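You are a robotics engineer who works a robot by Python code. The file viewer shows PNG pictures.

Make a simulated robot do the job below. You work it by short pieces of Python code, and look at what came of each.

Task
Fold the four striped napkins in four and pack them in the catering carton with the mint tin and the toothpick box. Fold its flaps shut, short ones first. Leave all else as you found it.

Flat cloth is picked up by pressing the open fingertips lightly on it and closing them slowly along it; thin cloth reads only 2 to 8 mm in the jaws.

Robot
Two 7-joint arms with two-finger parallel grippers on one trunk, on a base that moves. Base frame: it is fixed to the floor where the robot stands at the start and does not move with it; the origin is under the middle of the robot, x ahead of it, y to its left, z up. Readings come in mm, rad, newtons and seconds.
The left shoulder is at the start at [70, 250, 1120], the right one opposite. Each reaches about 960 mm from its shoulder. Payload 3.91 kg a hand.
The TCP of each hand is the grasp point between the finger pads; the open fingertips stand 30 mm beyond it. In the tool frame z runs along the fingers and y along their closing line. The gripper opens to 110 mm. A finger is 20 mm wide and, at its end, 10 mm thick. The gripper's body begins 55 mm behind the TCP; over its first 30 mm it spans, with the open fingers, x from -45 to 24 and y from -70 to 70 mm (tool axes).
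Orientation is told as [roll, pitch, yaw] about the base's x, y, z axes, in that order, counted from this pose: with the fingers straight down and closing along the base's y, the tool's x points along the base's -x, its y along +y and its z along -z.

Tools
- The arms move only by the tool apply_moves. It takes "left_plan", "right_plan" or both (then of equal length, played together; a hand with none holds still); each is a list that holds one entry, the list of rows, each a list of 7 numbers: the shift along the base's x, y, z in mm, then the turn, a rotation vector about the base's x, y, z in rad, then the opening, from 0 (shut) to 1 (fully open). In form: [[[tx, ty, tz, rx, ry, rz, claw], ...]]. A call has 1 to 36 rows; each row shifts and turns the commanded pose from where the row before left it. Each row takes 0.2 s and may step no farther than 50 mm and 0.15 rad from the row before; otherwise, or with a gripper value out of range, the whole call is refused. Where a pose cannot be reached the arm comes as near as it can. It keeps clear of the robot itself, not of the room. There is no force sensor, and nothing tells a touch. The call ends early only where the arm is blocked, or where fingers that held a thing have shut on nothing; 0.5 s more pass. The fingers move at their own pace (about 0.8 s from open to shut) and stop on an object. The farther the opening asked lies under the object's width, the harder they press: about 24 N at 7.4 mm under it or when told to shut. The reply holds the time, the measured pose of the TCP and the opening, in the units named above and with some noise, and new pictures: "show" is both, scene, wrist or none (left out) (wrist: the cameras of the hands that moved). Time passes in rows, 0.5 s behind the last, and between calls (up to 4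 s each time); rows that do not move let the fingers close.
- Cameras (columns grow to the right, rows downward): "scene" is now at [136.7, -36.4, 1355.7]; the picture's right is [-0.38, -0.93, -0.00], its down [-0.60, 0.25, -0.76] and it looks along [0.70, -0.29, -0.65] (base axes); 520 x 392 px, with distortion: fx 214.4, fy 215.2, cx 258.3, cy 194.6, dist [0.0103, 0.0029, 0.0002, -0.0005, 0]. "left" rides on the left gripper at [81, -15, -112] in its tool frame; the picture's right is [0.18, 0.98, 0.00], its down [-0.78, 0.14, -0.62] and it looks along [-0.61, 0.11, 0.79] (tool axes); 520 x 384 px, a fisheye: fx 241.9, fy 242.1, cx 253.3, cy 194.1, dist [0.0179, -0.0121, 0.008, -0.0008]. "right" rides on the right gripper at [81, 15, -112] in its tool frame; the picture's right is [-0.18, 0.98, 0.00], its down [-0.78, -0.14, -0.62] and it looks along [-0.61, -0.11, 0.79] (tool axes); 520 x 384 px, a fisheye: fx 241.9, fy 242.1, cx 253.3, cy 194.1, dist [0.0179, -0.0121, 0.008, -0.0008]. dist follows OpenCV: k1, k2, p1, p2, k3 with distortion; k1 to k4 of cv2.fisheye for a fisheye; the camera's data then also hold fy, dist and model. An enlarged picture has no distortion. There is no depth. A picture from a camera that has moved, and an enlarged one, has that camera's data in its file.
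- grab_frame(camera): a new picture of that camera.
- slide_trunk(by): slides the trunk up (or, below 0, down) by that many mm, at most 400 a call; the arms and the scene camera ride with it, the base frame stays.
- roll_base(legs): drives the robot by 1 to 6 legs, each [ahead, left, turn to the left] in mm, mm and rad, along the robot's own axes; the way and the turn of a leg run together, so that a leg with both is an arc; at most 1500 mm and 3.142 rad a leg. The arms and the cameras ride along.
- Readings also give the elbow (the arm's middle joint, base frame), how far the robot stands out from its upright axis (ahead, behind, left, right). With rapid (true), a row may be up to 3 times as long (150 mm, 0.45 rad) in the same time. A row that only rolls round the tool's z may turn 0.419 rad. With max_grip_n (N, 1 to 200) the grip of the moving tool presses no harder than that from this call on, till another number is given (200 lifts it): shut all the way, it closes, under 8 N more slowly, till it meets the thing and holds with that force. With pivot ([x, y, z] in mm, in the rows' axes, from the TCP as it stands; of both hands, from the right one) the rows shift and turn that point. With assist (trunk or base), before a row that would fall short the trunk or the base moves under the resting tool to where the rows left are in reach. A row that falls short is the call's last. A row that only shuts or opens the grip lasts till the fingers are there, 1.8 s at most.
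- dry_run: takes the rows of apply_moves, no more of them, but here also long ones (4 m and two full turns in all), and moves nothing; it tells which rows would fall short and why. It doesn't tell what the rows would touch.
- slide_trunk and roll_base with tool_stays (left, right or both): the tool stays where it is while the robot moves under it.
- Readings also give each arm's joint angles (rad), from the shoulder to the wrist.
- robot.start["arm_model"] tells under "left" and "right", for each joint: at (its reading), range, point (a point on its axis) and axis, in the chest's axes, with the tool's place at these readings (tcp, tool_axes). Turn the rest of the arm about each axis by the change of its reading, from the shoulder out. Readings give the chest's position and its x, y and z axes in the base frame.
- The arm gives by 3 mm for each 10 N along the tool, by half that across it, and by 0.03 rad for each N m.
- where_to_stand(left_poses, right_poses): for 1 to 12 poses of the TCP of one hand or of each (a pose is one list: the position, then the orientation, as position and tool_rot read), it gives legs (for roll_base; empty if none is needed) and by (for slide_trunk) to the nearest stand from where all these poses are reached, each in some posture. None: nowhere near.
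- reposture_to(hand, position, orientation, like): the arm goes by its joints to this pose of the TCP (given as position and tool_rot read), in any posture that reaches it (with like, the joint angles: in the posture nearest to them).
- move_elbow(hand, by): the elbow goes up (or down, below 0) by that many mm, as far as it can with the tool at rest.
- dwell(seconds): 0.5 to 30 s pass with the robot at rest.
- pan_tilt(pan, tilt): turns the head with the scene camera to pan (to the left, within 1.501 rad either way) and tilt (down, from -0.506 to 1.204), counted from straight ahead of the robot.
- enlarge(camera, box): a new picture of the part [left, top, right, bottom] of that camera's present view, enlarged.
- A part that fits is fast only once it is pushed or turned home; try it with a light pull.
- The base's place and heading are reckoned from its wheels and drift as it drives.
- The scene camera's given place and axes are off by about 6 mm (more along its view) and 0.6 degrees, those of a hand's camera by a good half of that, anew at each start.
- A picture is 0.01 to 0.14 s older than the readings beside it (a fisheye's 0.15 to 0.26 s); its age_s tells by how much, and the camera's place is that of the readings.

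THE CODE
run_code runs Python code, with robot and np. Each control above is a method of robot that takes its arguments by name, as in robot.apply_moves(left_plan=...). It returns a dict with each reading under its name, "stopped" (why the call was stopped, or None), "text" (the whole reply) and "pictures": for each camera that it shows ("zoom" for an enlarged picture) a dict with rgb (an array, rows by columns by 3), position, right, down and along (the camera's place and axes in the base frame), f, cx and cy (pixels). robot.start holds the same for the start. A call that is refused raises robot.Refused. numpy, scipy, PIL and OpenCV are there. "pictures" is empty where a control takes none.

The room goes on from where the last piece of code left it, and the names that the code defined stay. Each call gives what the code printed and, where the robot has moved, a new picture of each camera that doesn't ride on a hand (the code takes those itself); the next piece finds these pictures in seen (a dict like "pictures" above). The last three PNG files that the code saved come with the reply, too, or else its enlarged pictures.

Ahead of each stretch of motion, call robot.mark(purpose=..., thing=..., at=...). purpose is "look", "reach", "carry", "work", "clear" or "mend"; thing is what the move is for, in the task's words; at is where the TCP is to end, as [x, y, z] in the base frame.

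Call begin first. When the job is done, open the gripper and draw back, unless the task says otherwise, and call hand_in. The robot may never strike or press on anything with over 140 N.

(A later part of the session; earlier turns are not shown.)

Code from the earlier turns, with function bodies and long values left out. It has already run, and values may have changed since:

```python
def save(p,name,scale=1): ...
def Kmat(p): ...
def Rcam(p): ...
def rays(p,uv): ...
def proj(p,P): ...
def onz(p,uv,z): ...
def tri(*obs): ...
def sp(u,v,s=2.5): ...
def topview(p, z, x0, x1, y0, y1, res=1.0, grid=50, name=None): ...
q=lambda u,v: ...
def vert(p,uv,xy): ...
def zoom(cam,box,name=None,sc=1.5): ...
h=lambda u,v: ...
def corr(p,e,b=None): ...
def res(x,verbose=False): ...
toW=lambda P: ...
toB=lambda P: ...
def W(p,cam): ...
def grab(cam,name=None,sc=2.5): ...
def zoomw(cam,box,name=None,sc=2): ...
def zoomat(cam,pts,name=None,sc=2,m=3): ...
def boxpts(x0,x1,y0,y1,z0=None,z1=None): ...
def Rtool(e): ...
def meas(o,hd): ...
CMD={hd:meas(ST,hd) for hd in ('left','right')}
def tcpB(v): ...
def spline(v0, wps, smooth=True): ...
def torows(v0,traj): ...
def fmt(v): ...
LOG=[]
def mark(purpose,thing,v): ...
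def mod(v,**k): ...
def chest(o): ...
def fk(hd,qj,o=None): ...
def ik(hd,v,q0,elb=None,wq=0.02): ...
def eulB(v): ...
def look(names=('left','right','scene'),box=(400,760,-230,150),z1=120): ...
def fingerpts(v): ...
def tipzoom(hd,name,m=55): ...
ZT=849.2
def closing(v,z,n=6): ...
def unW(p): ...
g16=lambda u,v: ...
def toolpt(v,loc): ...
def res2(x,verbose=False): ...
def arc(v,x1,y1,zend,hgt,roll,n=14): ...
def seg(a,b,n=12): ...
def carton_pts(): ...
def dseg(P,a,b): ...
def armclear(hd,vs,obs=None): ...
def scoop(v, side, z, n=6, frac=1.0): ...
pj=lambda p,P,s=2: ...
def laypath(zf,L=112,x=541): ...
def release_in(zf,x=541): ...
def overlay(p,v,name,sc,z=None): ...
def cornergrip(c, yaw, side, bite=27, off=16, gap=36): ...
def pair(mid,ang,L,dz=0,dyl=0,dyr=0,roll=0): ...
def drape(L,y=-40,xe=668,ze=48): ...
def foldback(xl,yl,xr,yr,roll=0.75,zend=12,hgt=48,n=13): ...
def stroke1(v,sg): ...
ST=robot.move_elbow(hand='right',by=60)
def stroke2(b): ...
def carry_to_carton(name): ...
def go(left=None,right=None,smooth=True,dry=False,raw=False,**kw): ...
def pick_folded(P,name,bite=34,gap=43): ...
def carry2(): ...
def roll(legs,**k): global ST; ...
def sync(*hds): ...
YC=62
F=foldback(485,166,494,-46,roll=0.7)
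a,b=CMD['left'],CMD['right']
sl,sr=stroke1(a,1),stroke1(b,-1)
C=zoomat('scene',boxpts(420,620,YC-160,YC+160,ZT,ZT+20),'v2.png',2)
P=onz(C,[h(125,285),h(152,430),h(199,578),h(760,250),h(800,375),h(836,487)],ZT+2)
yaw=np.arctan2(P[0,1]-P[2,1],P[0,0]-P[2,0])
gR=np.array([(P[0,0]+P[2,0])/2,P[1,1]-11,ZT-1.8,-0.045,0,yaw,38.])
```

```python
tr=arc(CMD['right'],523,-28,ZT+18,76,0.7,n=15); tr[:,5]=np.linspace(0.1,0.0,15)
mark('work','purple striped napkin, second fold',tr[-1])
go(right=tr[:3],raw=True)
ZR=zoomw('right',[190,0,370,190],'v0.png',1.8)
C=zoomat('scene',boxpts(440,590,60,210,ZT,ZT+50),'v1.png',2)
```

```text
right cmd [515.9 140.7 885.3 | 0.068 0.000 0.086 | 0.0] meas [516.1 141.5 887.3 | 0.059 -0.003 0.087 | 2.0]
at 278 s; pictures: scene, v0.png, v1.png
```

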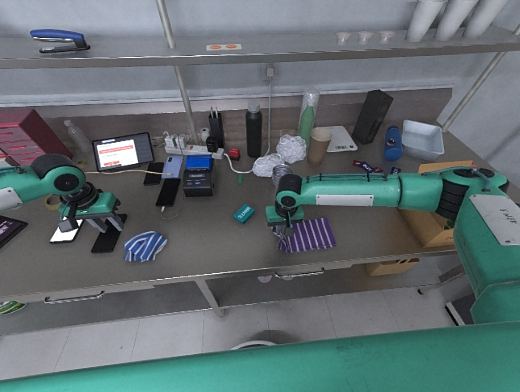

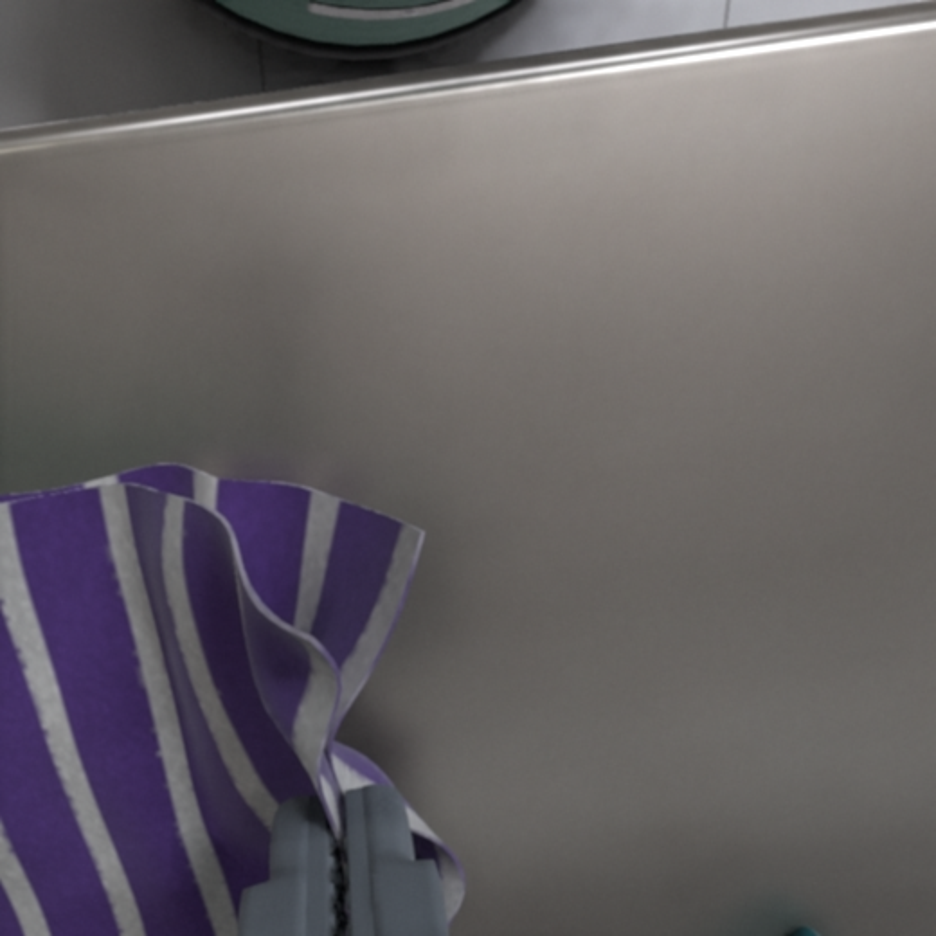

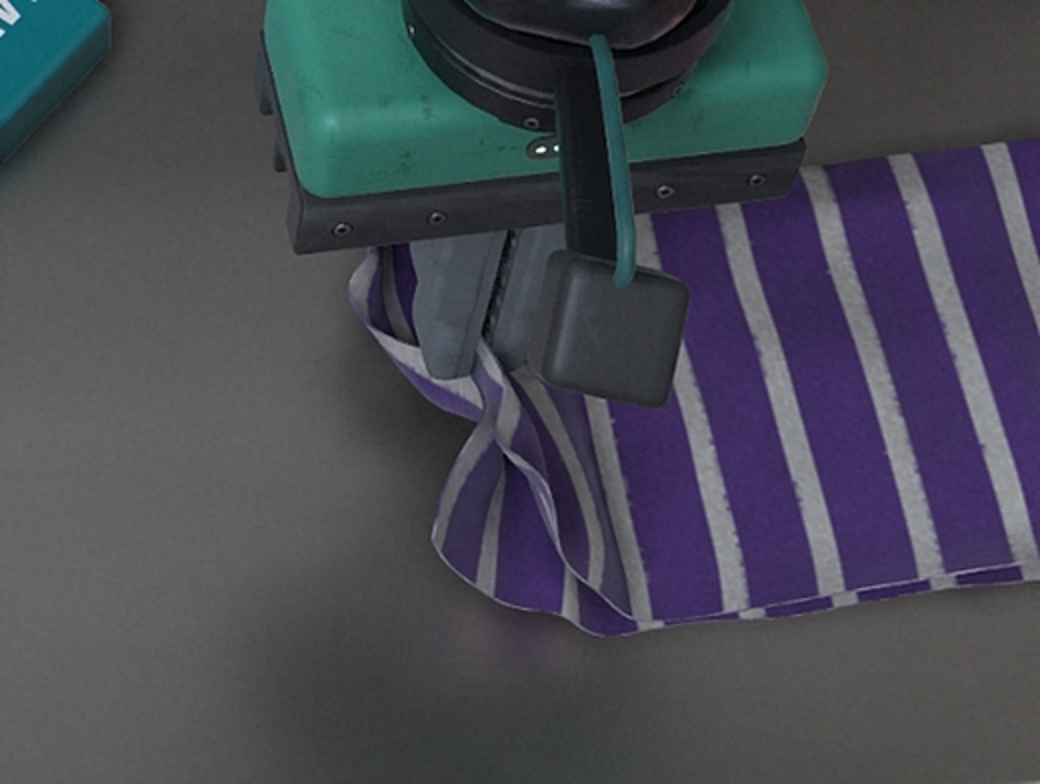

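```python
b=CMD['right']
mark('mend','purple striped napkin, left short edge',[514,170,ZT,0,0,0,0])
go(right=[(3,mod(b,y=160,x=514,z=ZT+12,r=-0.05,w=0.1)),(2,mod(b,y=171,x=513,z=ZT+7,r=-0.05,w=0.1,g=28)),(3,mod(b,y=205,x=510,z=ZT+3.5,r=0,w=0.1,g=32)),(2,mod(b,y=200,x=511,z=ZT+38,r=0,w=0.1,g=44))])
ZR=tipzoom('right','v0.png',100)
C=zoomat('scene',boxpts(440,590,-70,210,ZT,ZT+20),'v1.png',2)
```

```text
right cmd [511.0 200.0 887.2 | 0.000 0.000 0.100 | 44.0] meas [511.2 201.3 888.6 | -0.004 -0.002 0.102 | 44.5]
at 280 s; pictures: scene, v0.png, v1.png
```

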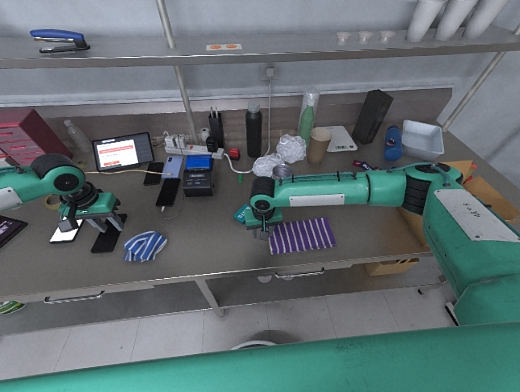

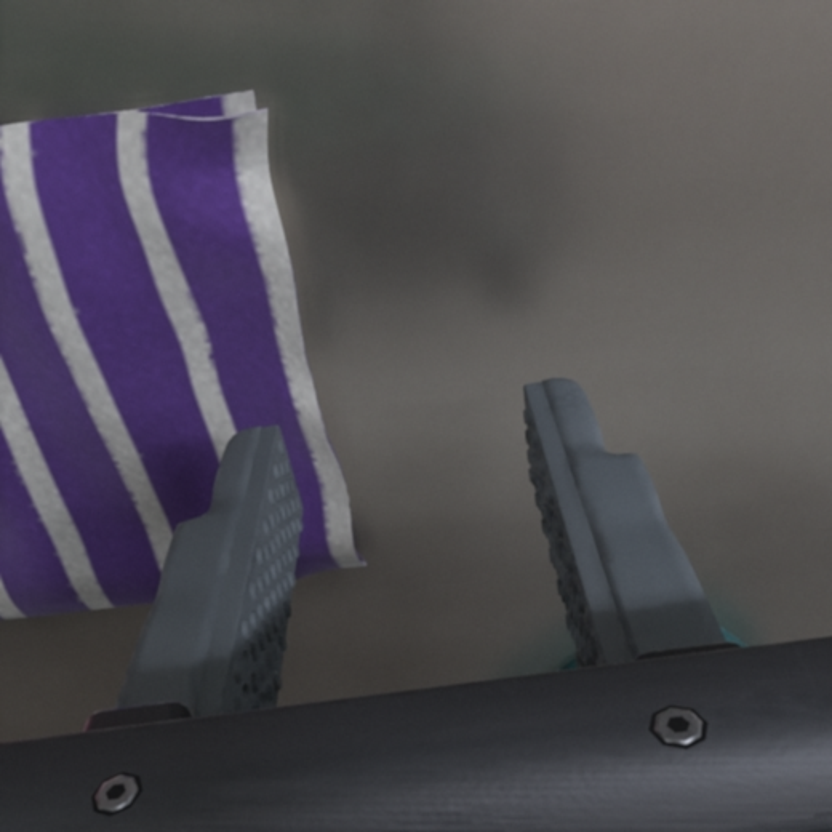

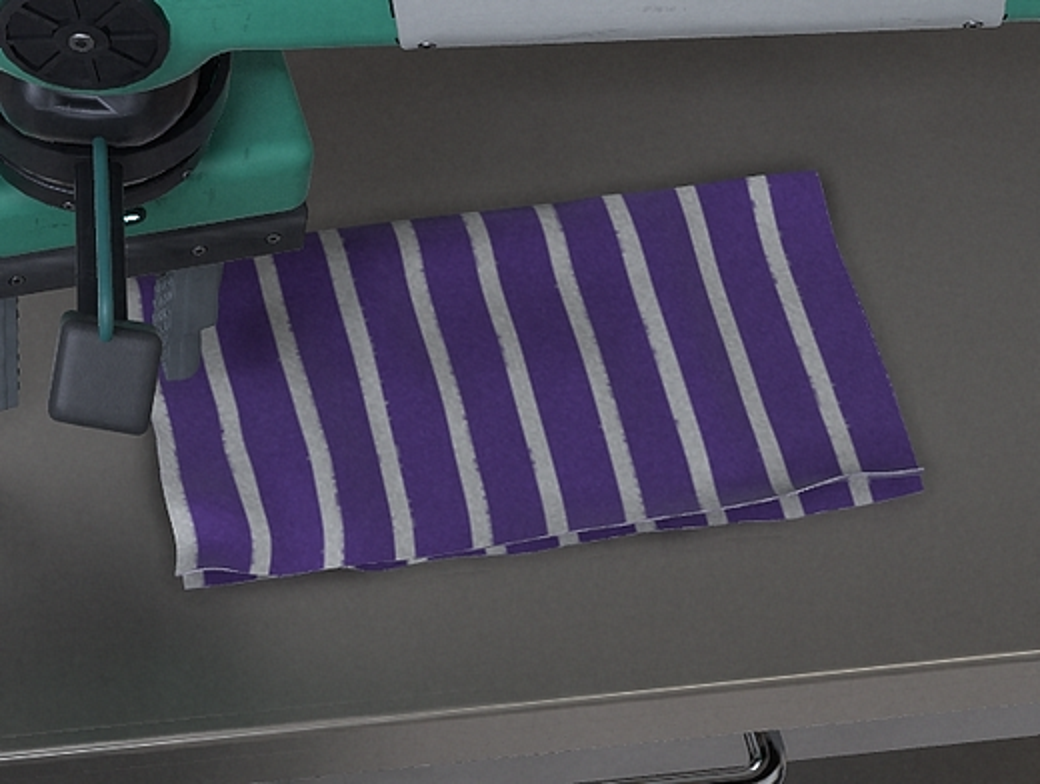

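```python
def scoop2(v,side,z,n=7,frac=1.0,dh=1.9):
    T=scoop(v,side,z,n=n,frac=frac)
    for w in T: w[3]=-side*min(0.15,max(abs(v[3]),dh/max(w[6],1)))
    return T
e=onz(ZR,[g16(298,300),g16(255,91)],ZT+4); print(e)
sync('right')
gR=np.array([513,e[0,1]-36+23,ZT-2.3,-0.045,0,0.06,46.])
go(right=[(3,mod(gR,z=ZT+16)),(2,gR)])
ZR=tipzoom('right','v0.png',70)
go(right=scoop2(gR,+1,gR[2]),raw=True)
ZR=tipzoom('right','v1.png',70)
```

```text
[[493.1 179.2 853.2]
 [453.1 177.1 853.2]]
right cmd [513.0 166.2 846.9 | -0.045 0.000 0.060 | 46.0] meas [513.7 165.7 850.4 | -0.049 -0.004 0.062 | 44.4]
right cmd [514.3 145.3 846.9 | -0.150 0.000 0.060 | 0.0] meas [513.9 145.6 850.6 | -0.154 0.004 0.062 | 1.9]
at 284 s; pictures: scene, v0.png, v1.png
```

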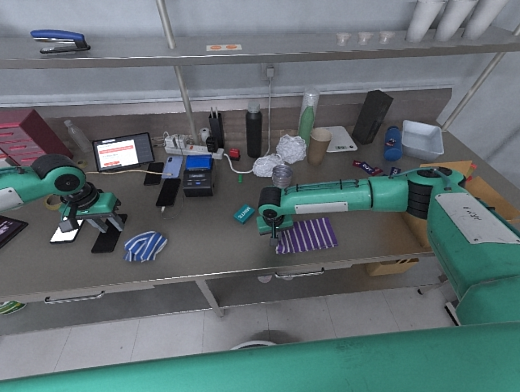

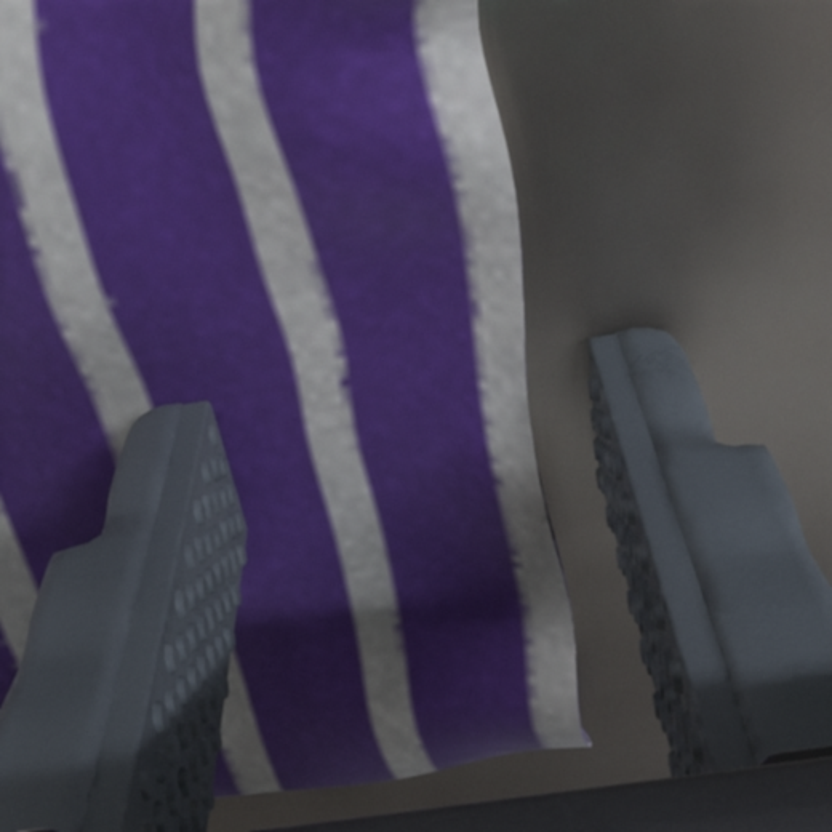

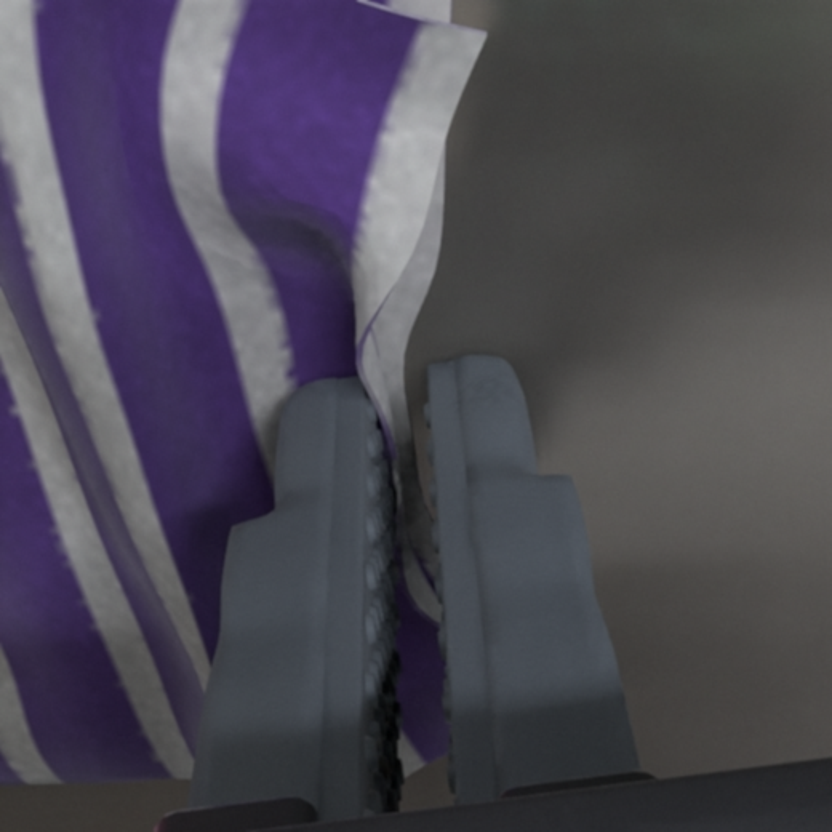

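```python
ZR=tipzoom('right','v0.png',60)
C=zoomat('scene',boxpts(440,590,-70,210,ZT,ZT+20),'v1.png',2)
```

```text
at 284 s; pictures: v0.png, v1.png
```

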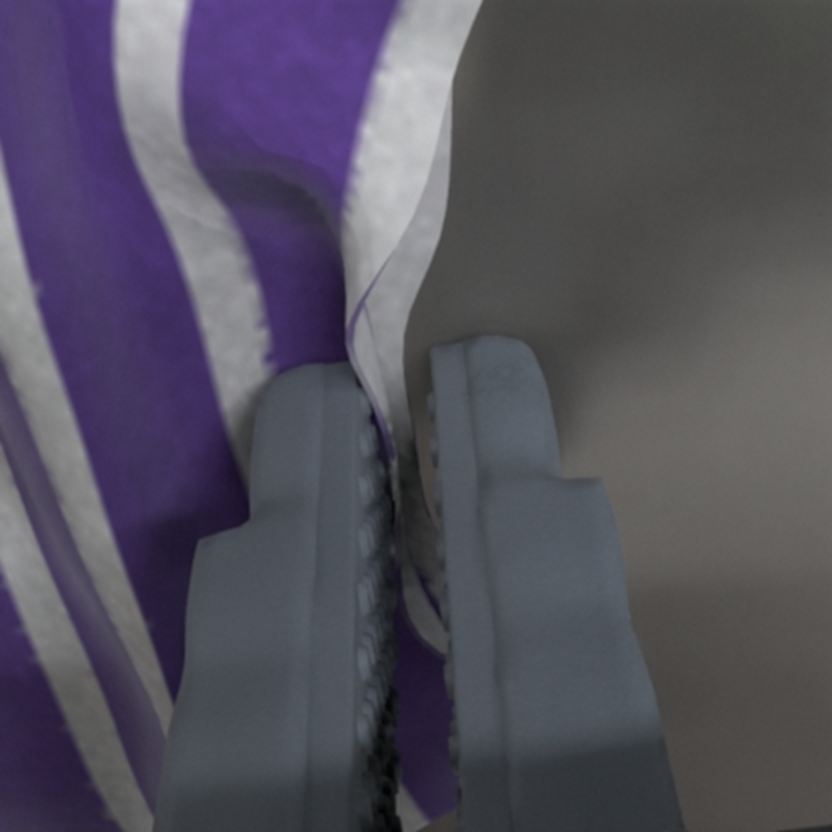

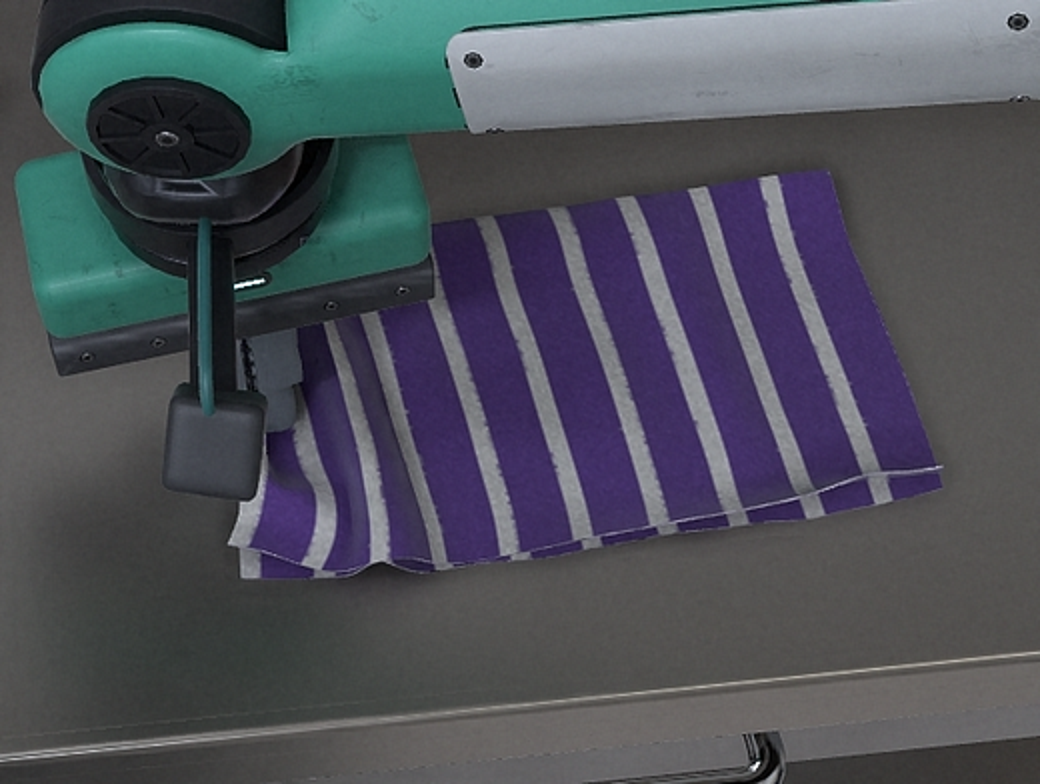

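```python
b=CMD['right']
go(right=[(2,mod(b,dy=6,z=ZT+7,r=-0.08)),(3,mod(b,y=169,z=ZT+7,r=-0.03)),(2,mod(b,y=178,z=ZT+5,r=0,g=24)),(2,mod(b,y=198,z=ZT+3.5,r=0,g=30)),(2,mod(b,y=190,z=ZT+30,r=0,g=36))])
ZR=tipzoom('right','v0.png',100)
C=zoomat('scene',boxpts(440,590,-70,210,ZT,ZT+20),'v1.png',2)
```

```text
right cmd [514.3 190.0 879.2 | 0.000 0.000 0.060 | 36.0] meas [514.2 190.0 881.0 | -0.011 0.001 0.060 | 35.9]
at 286 s; pictures: scene, v0.png, v1.png
```

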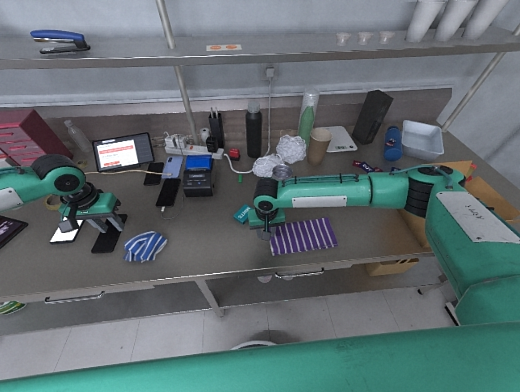

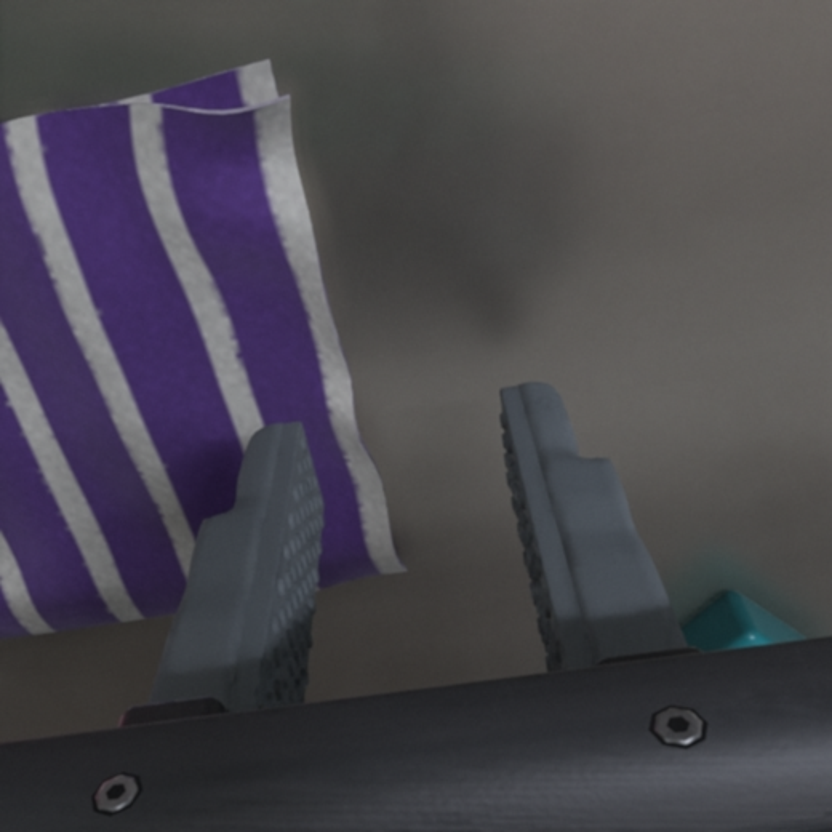

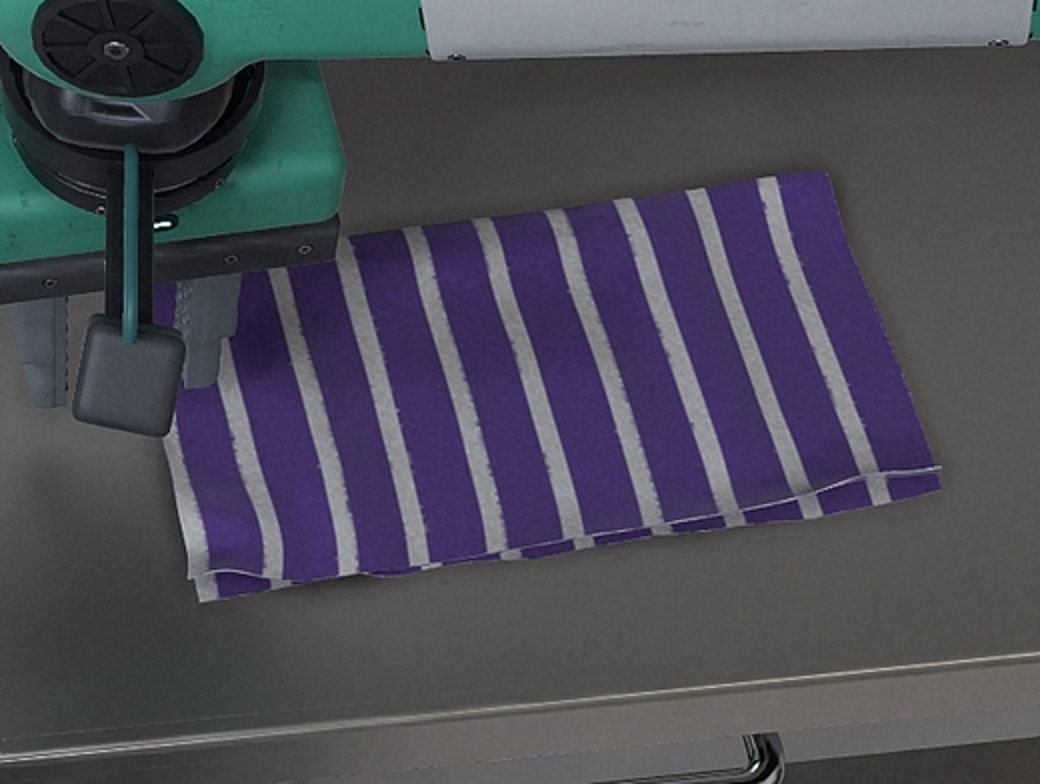

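```python
e=onz(ZR,[g16(345,370),g16(270,60)],ZT+3); print(e)
gR=np.array([512,e[0,1]-10-17,ZT-1.8,0.006,0,0.08,34.])
go(right=[(3,mod(gR,z=ZT+16)),(2,gR)])
ZR=tipzoom('right','v0.png',70)
go(right=scoop(gR,+1,gR[2],n=6,frac=0.6),raw=True)
ZR=tipzoom('right','v1.png',70)
```

```text
[[509.8 176.9 852.2]
 [450.  172.8 852.2]]
right cmd [512.0 149.9 847.4 | 0.006 0.000 0.080 | 34.0] meas [512.2 150.2 850.4 | -0.000 0.002 0.078 | 32.6]
right cmd [512.7 140.9 847.4 | 0.006 0.000 0.080 | 0.0] meas [512.8 141.4 850.7 | 0.005 -0.005 0.081 | 0.0]
at 290 s; pictures: scene, v0.png, v1.png
```

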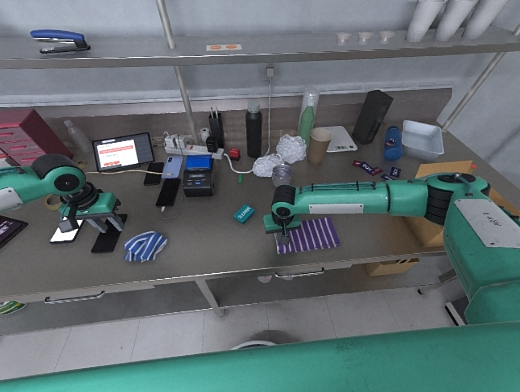

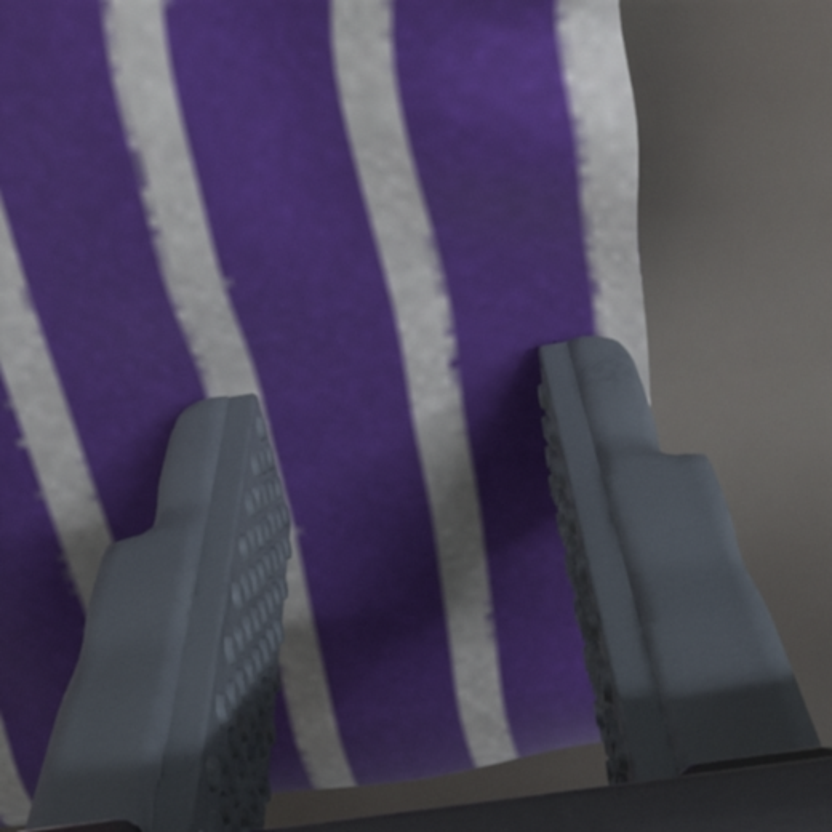

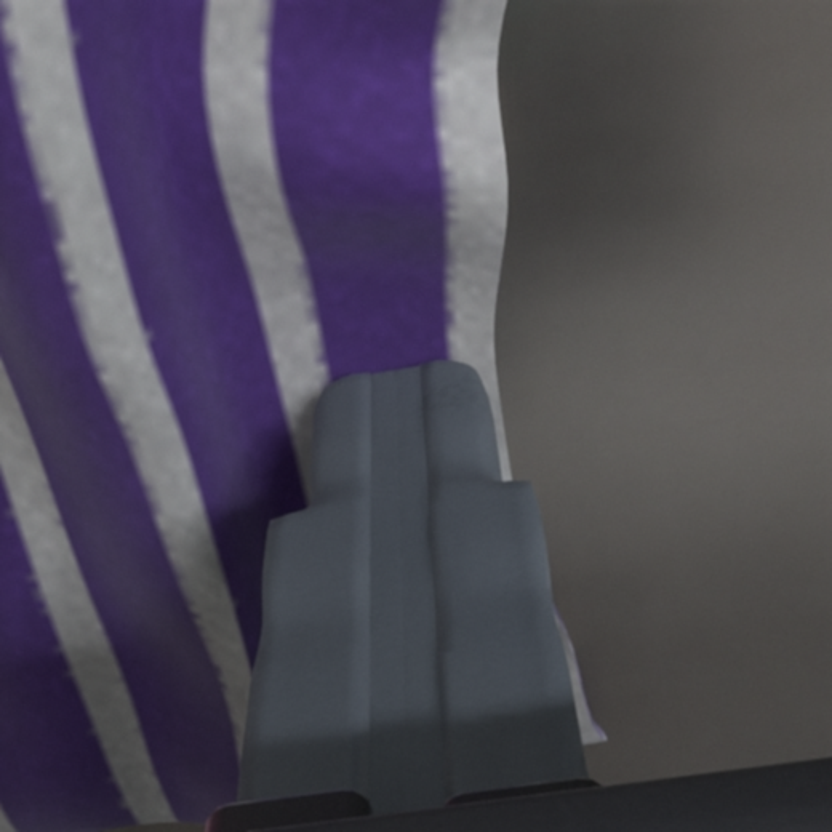

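```python
C=zoomat('scene',boxpts(440,590,-70,210,ZT,ZT+20),'v1.png',2)
for l_ in LOG[-14:]: print(l_[0],fmt(l_[1]),fmt(l_[2]))
print(ST['chest axes'],ST['right_joint angles'])
```

```text
right [668.0 -45.0 895.2 | 0.000 0.000 1.571 | 0.0] [667.3 -45.1 897.1 | -0.007 -0.007 1.577 | 2.0]
left [485.0 166.0 861.2 | 0.700 0.000 -1.571 | 0.0] [485.0 165.2 861.7 | 0.691 0.000 -1.573 | 2.0]
right [494.0 -46.0 861.2 | -0.700 0.000 1.571 | 0.0] [492.9 -46.5 863.2 | -0.703 -0.003 1.574 | 2.0]
left [510.0 640.0 1000.0 | 0.000 0.000 -0.000 | 38.0] [509.5 638.3 999.3 | -0.009 0.001 -0.003 | 36.6]
right [514.0 45.0 884.2 | 0.000 0.000 0.050 | 70.0] [513.0 43.7 885.7 | -0.009 -0.004 0.048 | 71.1]
right [513.4 175.2 847.4 | -0.045 0.000 0.102 | 38.0] [513.5 176.4 850.2 | -0.048 0.002 0.102 | 37.7]
right [515.1 158.3 847.4 | -0.045 0.000 0.102 | 0.0] [515.0 159.6 850.3 | -0.051 -0.001 0.106 | 7.0]
right [515.9 140.7 885.3 | 0.068 0.000 0.086 | 0.0] [516.1 141.5 887.3 | 0.059 -0.003 0.087 | 2.0]
right [511.0 200.0 887.2 | 0.000 0.000 0.100 | 44.0] [511.2 201.3 888.6 | -0.004 -0.002 0.102 | 44.5]
right [513.0 166.2 846.9 | -0.045 0.000 0.060 | 46.0] [513.7 165.7 850.4 | -0.049 -0.004 0.062 | 44.4]
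right [514.3 145.3 846.9 | -0.150 0.000 0.060 | 0.0] [513.9 145.6 850.6 | -0.154 0.004 0.062 | 1.9]
right [514.3 190.0 879.2 | 0.000 0.000 0.060 | 36.0] [514.2 190.0 881.0 | -0.011 0.001 0.060 | 35.9]
right [512.0 149.9 847.4 | 0.006 0.000 0.080 | 34.0] [512.2 150.2 850.4 | -0.000 0.002 0.078 | 32.6]
right [512.7 140.9 847.4 | 0.006 0.000 0.080 | 0.0] [512.8 141.4 850.7 | 0.005 -0.005 0.081 | 0.0]
[[0.9927, 0.1207, -0.0033], [-0.1208, 0.9927, -0.0011], [0.0031, 0.0014, 1.0]] [1.183, 0.579, -1.738, 1.772, 1.155, -1.271, 1.199]
at 290 s; pictures: v1.png
```

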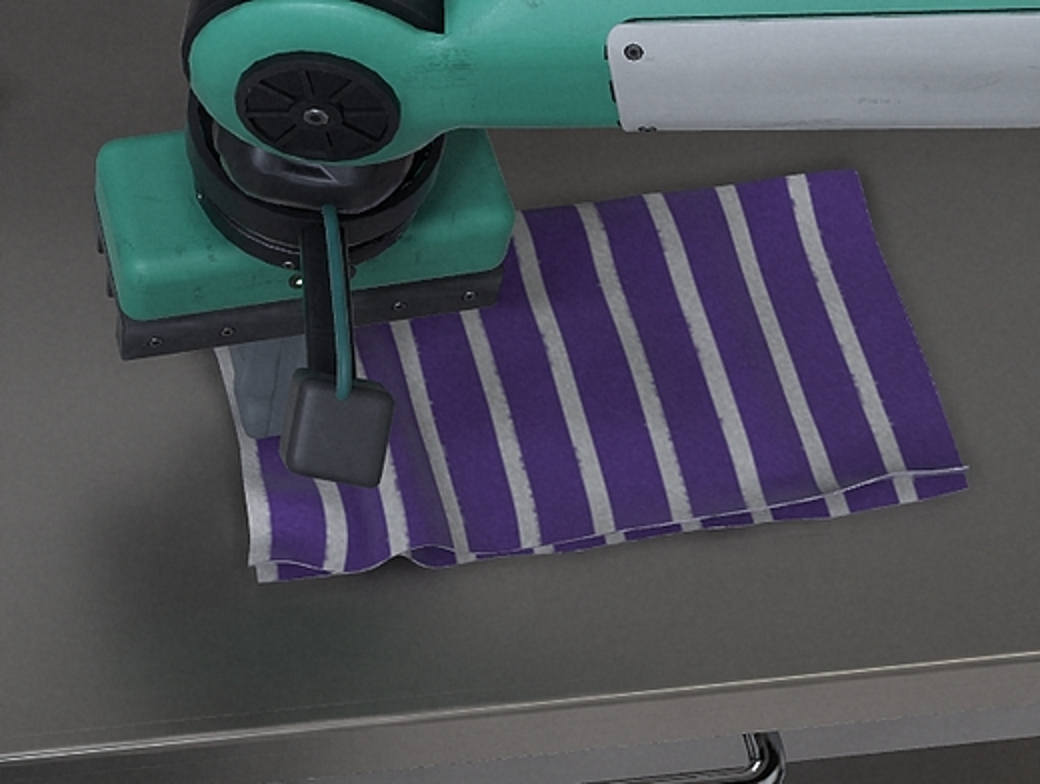

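```python
b=CMD['right']
gR=np.array([512,177-33+21,ZT-3.8,-0.014,0,0.08,42.])
go(right=[(3,mod(b,dy=20,dx=-1.5)),(2,mod(b,dy=21,dx=-1.5,z=ZT+22,g=14)),(3,mod(gR,z=ZT+22))])
ZR=tipzoom('right','v0.png',80); overlay(ZR,gR,'v0.png',1.6,ZT+3)
```

```text
right cmd [512.0 165.0 871.2 | -0.014 0.000 0.080 | 42.0] meas [511.6 164.3 872.8 | -0.015 0.002 0.083 | 42.2]
at 292 s; pictures: scene, v0.png
```

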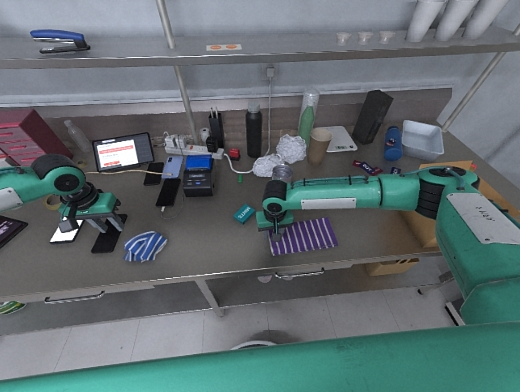

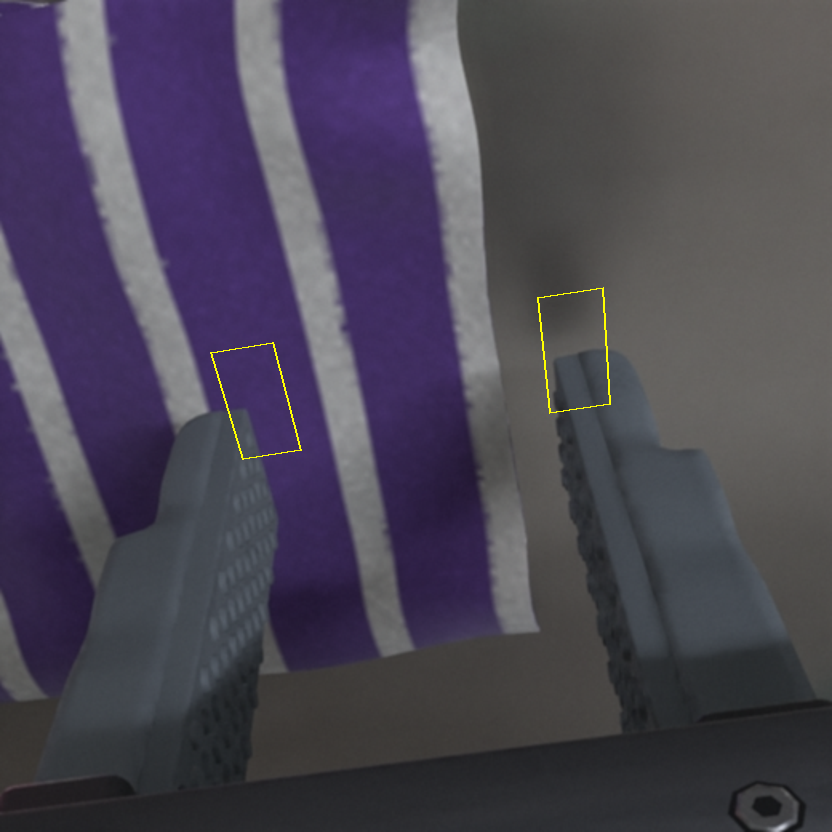

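```python
print(fmt(CMD['right']),fmt(CMD['left']))
print(gR)
```

```text
[512.0 165.0 871.2 | -0.014 0.000 0.080 | 42.0] [510.0 640.0 1000.0 | 0.000 0.000 -0.000 | 38.0]
[512.  165.  845.4  -0.    0.    0.1  42. ]
at 292 s; pictures: none, as the robot has not moved
```

```python
p=grab('right'); overlay(p,gR,'v0.png',2,ZT+2)
ps=zoomat('scene',boxpts(420,680,-120,260,ZT,ZT+60),'v1.png',2)
t=tipzoom('right','v2.png',70)
print(fmt(meas(ST,'right')))
```

```text
[511.6 164.3 872.8 | -0.015 0.002 0.083 | 42.2]
at 292 s; pictures: v0.png, v1.png, v2.png
```

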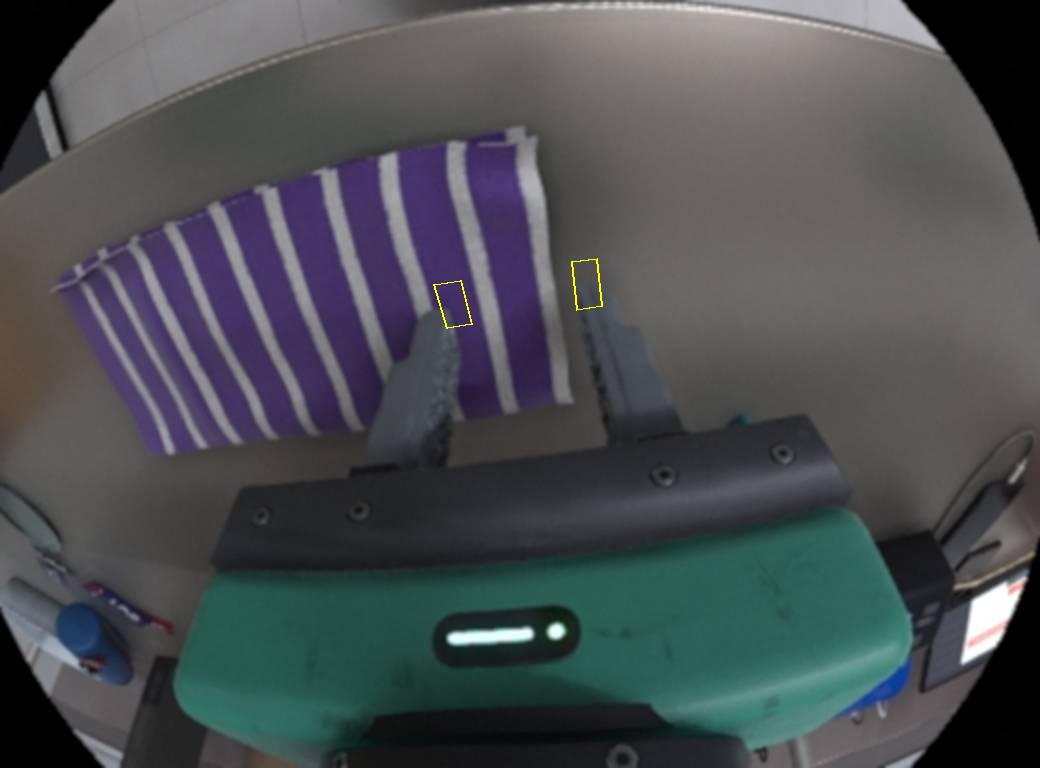

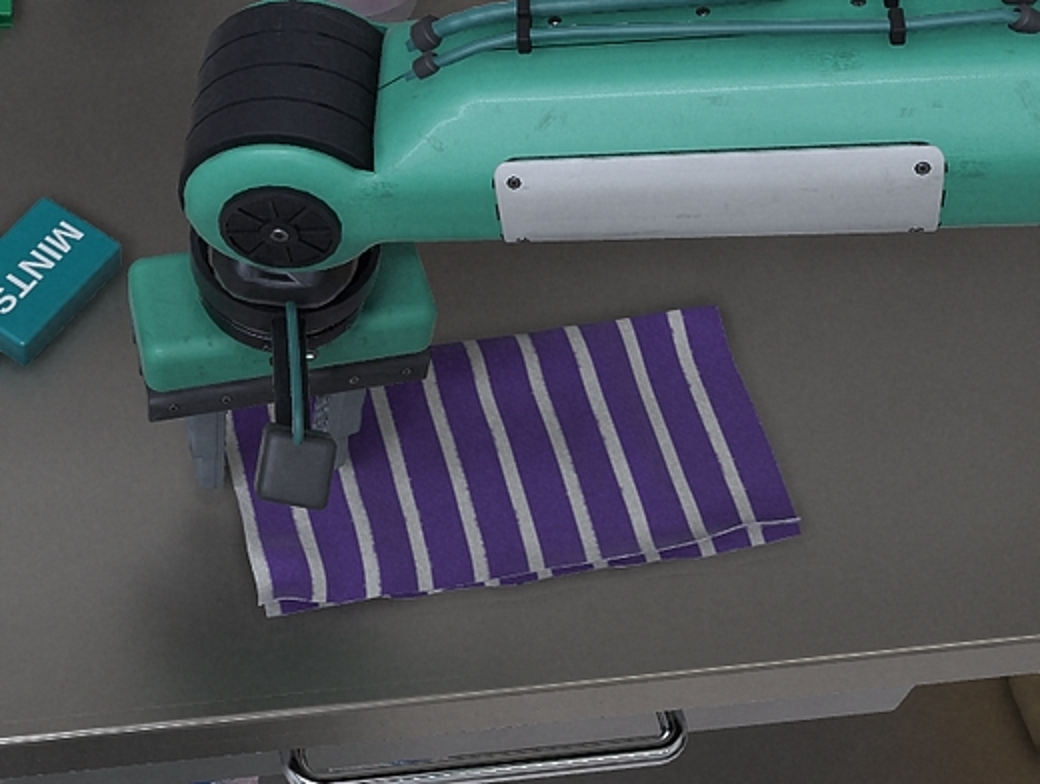

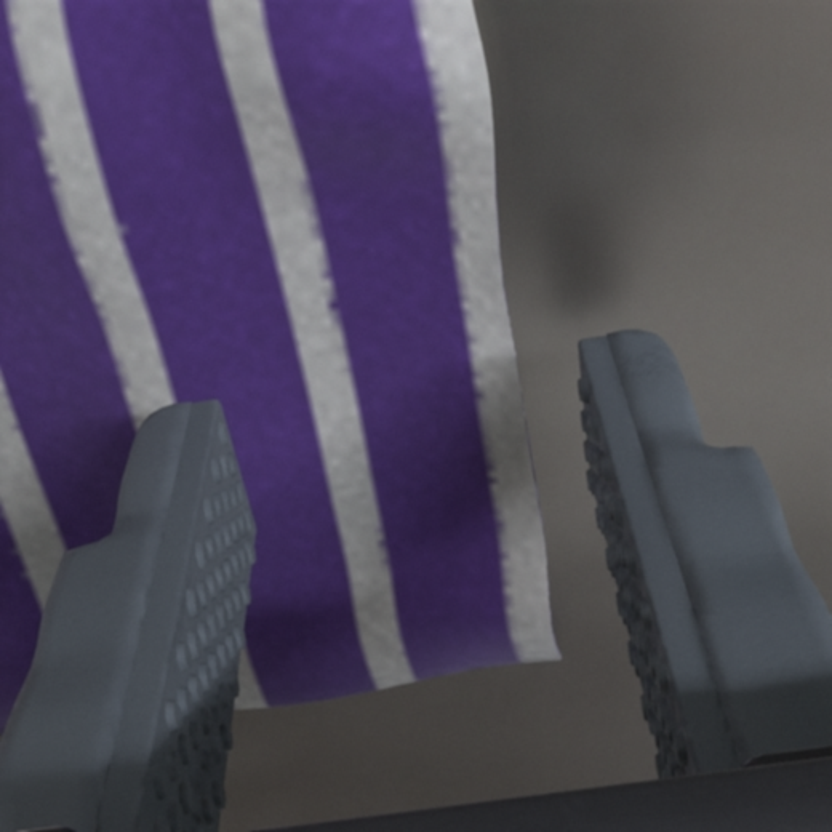

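```python
mark('reach','purple napkin',gR)
go(right=[(3,gR)])
print(fmt(meas(ST,'right')))
tipzoom('right','v0.png',70)
S=scoop(gR,+1,gR[2],n=7,frac=0.6)
go(right=S,raw=True)
print(fmt(meas(ST,'right')))
tipzoom('right','v1.png',70)
p=grab('right','v2.png',2)
```

```text
right cmd [512.0 165.0 845.4 | -0.014 0.000 0.080 | 42.0] meas [512.3 165.2 849.5 | -0.021 -0.005 0.081 | 42.3]
[512.3 165.2 849.5 | -0.021 -0.005 0.081 | 42.3]
right cmd [512.9 153.6 845.4 | -0.014 0.000 0.080 | 0.0] meas [513.2 154.8 850.0 | -0.023 -0.005 0.081 | 7.1]
[513.2 154.8 850.0 | -0.023 -0.005 0.081 | 7.1]
at 299 s; pictures: scene, v0.png, v1.png, v2.png
```

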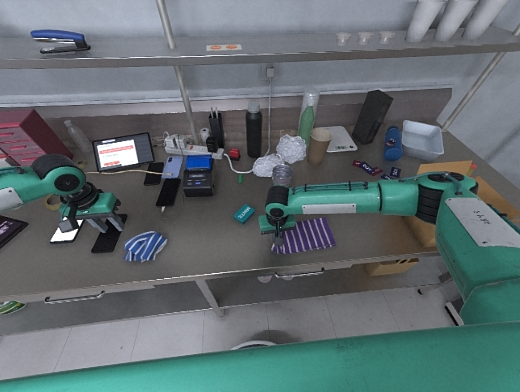

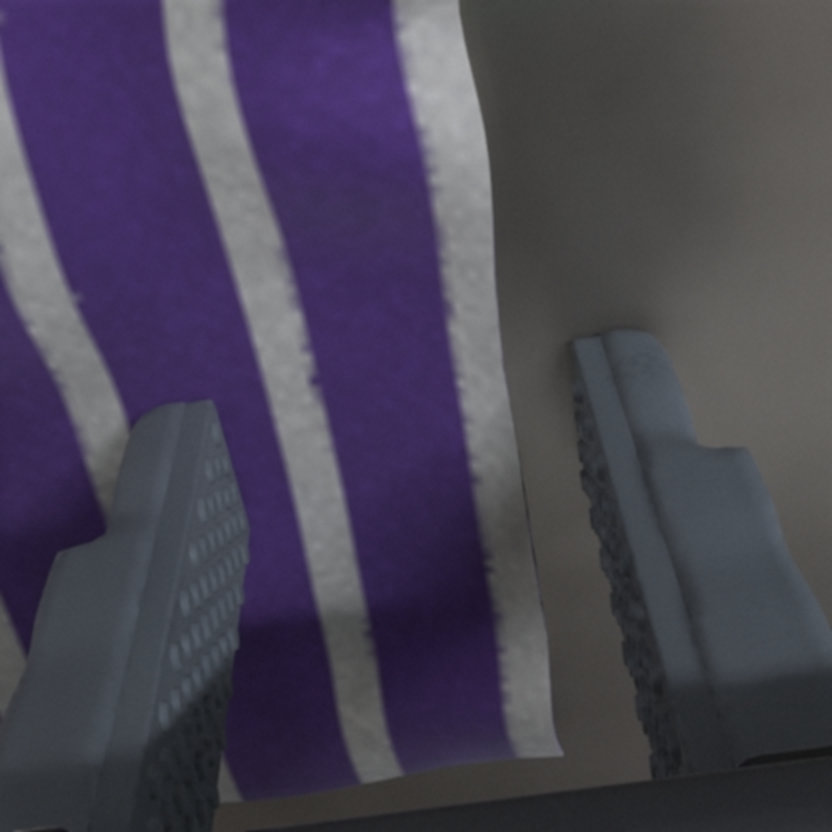

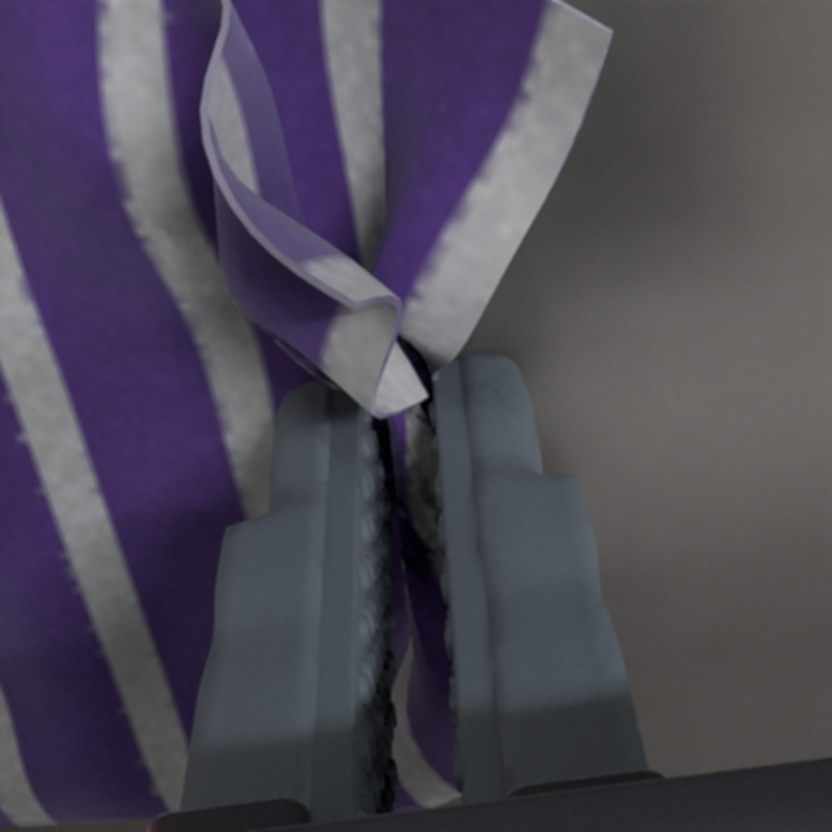

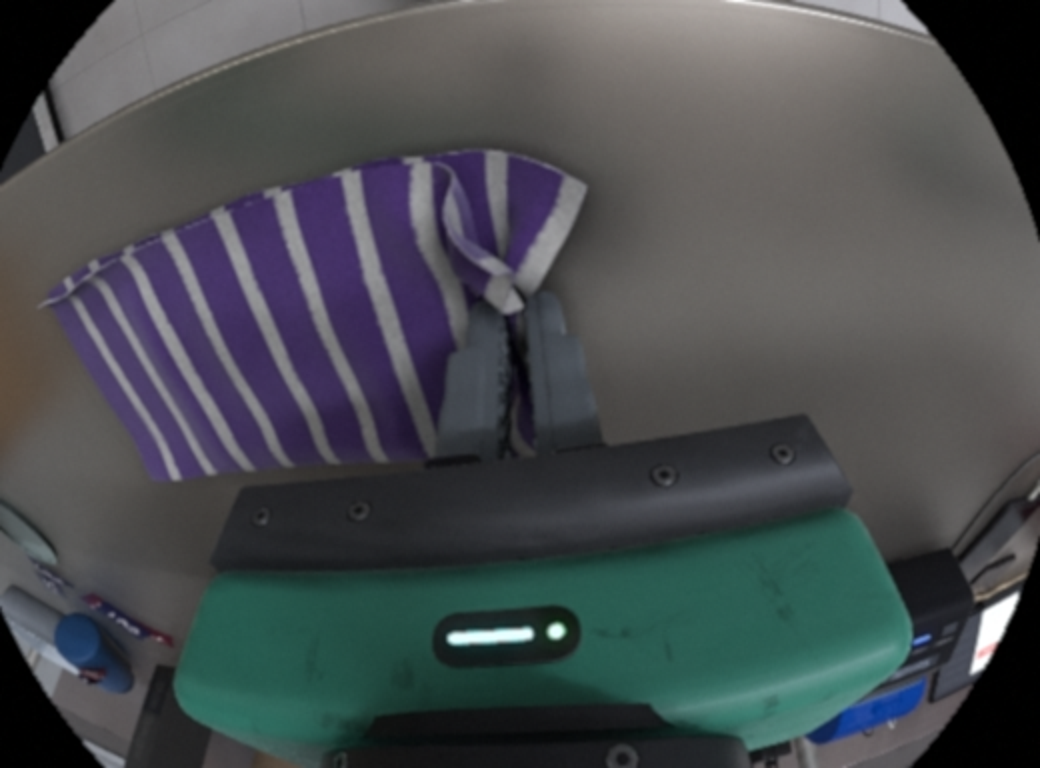

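```python
tr=arc(CMD['right'],524,-62+33,ZT+18,76,0.6,n=15)
mark('work','purple napkin',tr[-1])
go(right=tr[:3],raw=True)
tipzoom('right','v0.png',80)
p=grab('right','v1.png',2)
ps=zoomat('scene',boxpts(420,680,-120,260,ZT,ZT+60),'v2.png',2)
```

```text
right cmd [514.0 136.4 883.6 | 0.079 0.000 0.080 | 0.0] meas [513.8 135.4 885.8 | 0.071 -0.007 0.083 | 2.6]
at 300 s; pictures: scene, v0.png, v1.png, v2.png
```

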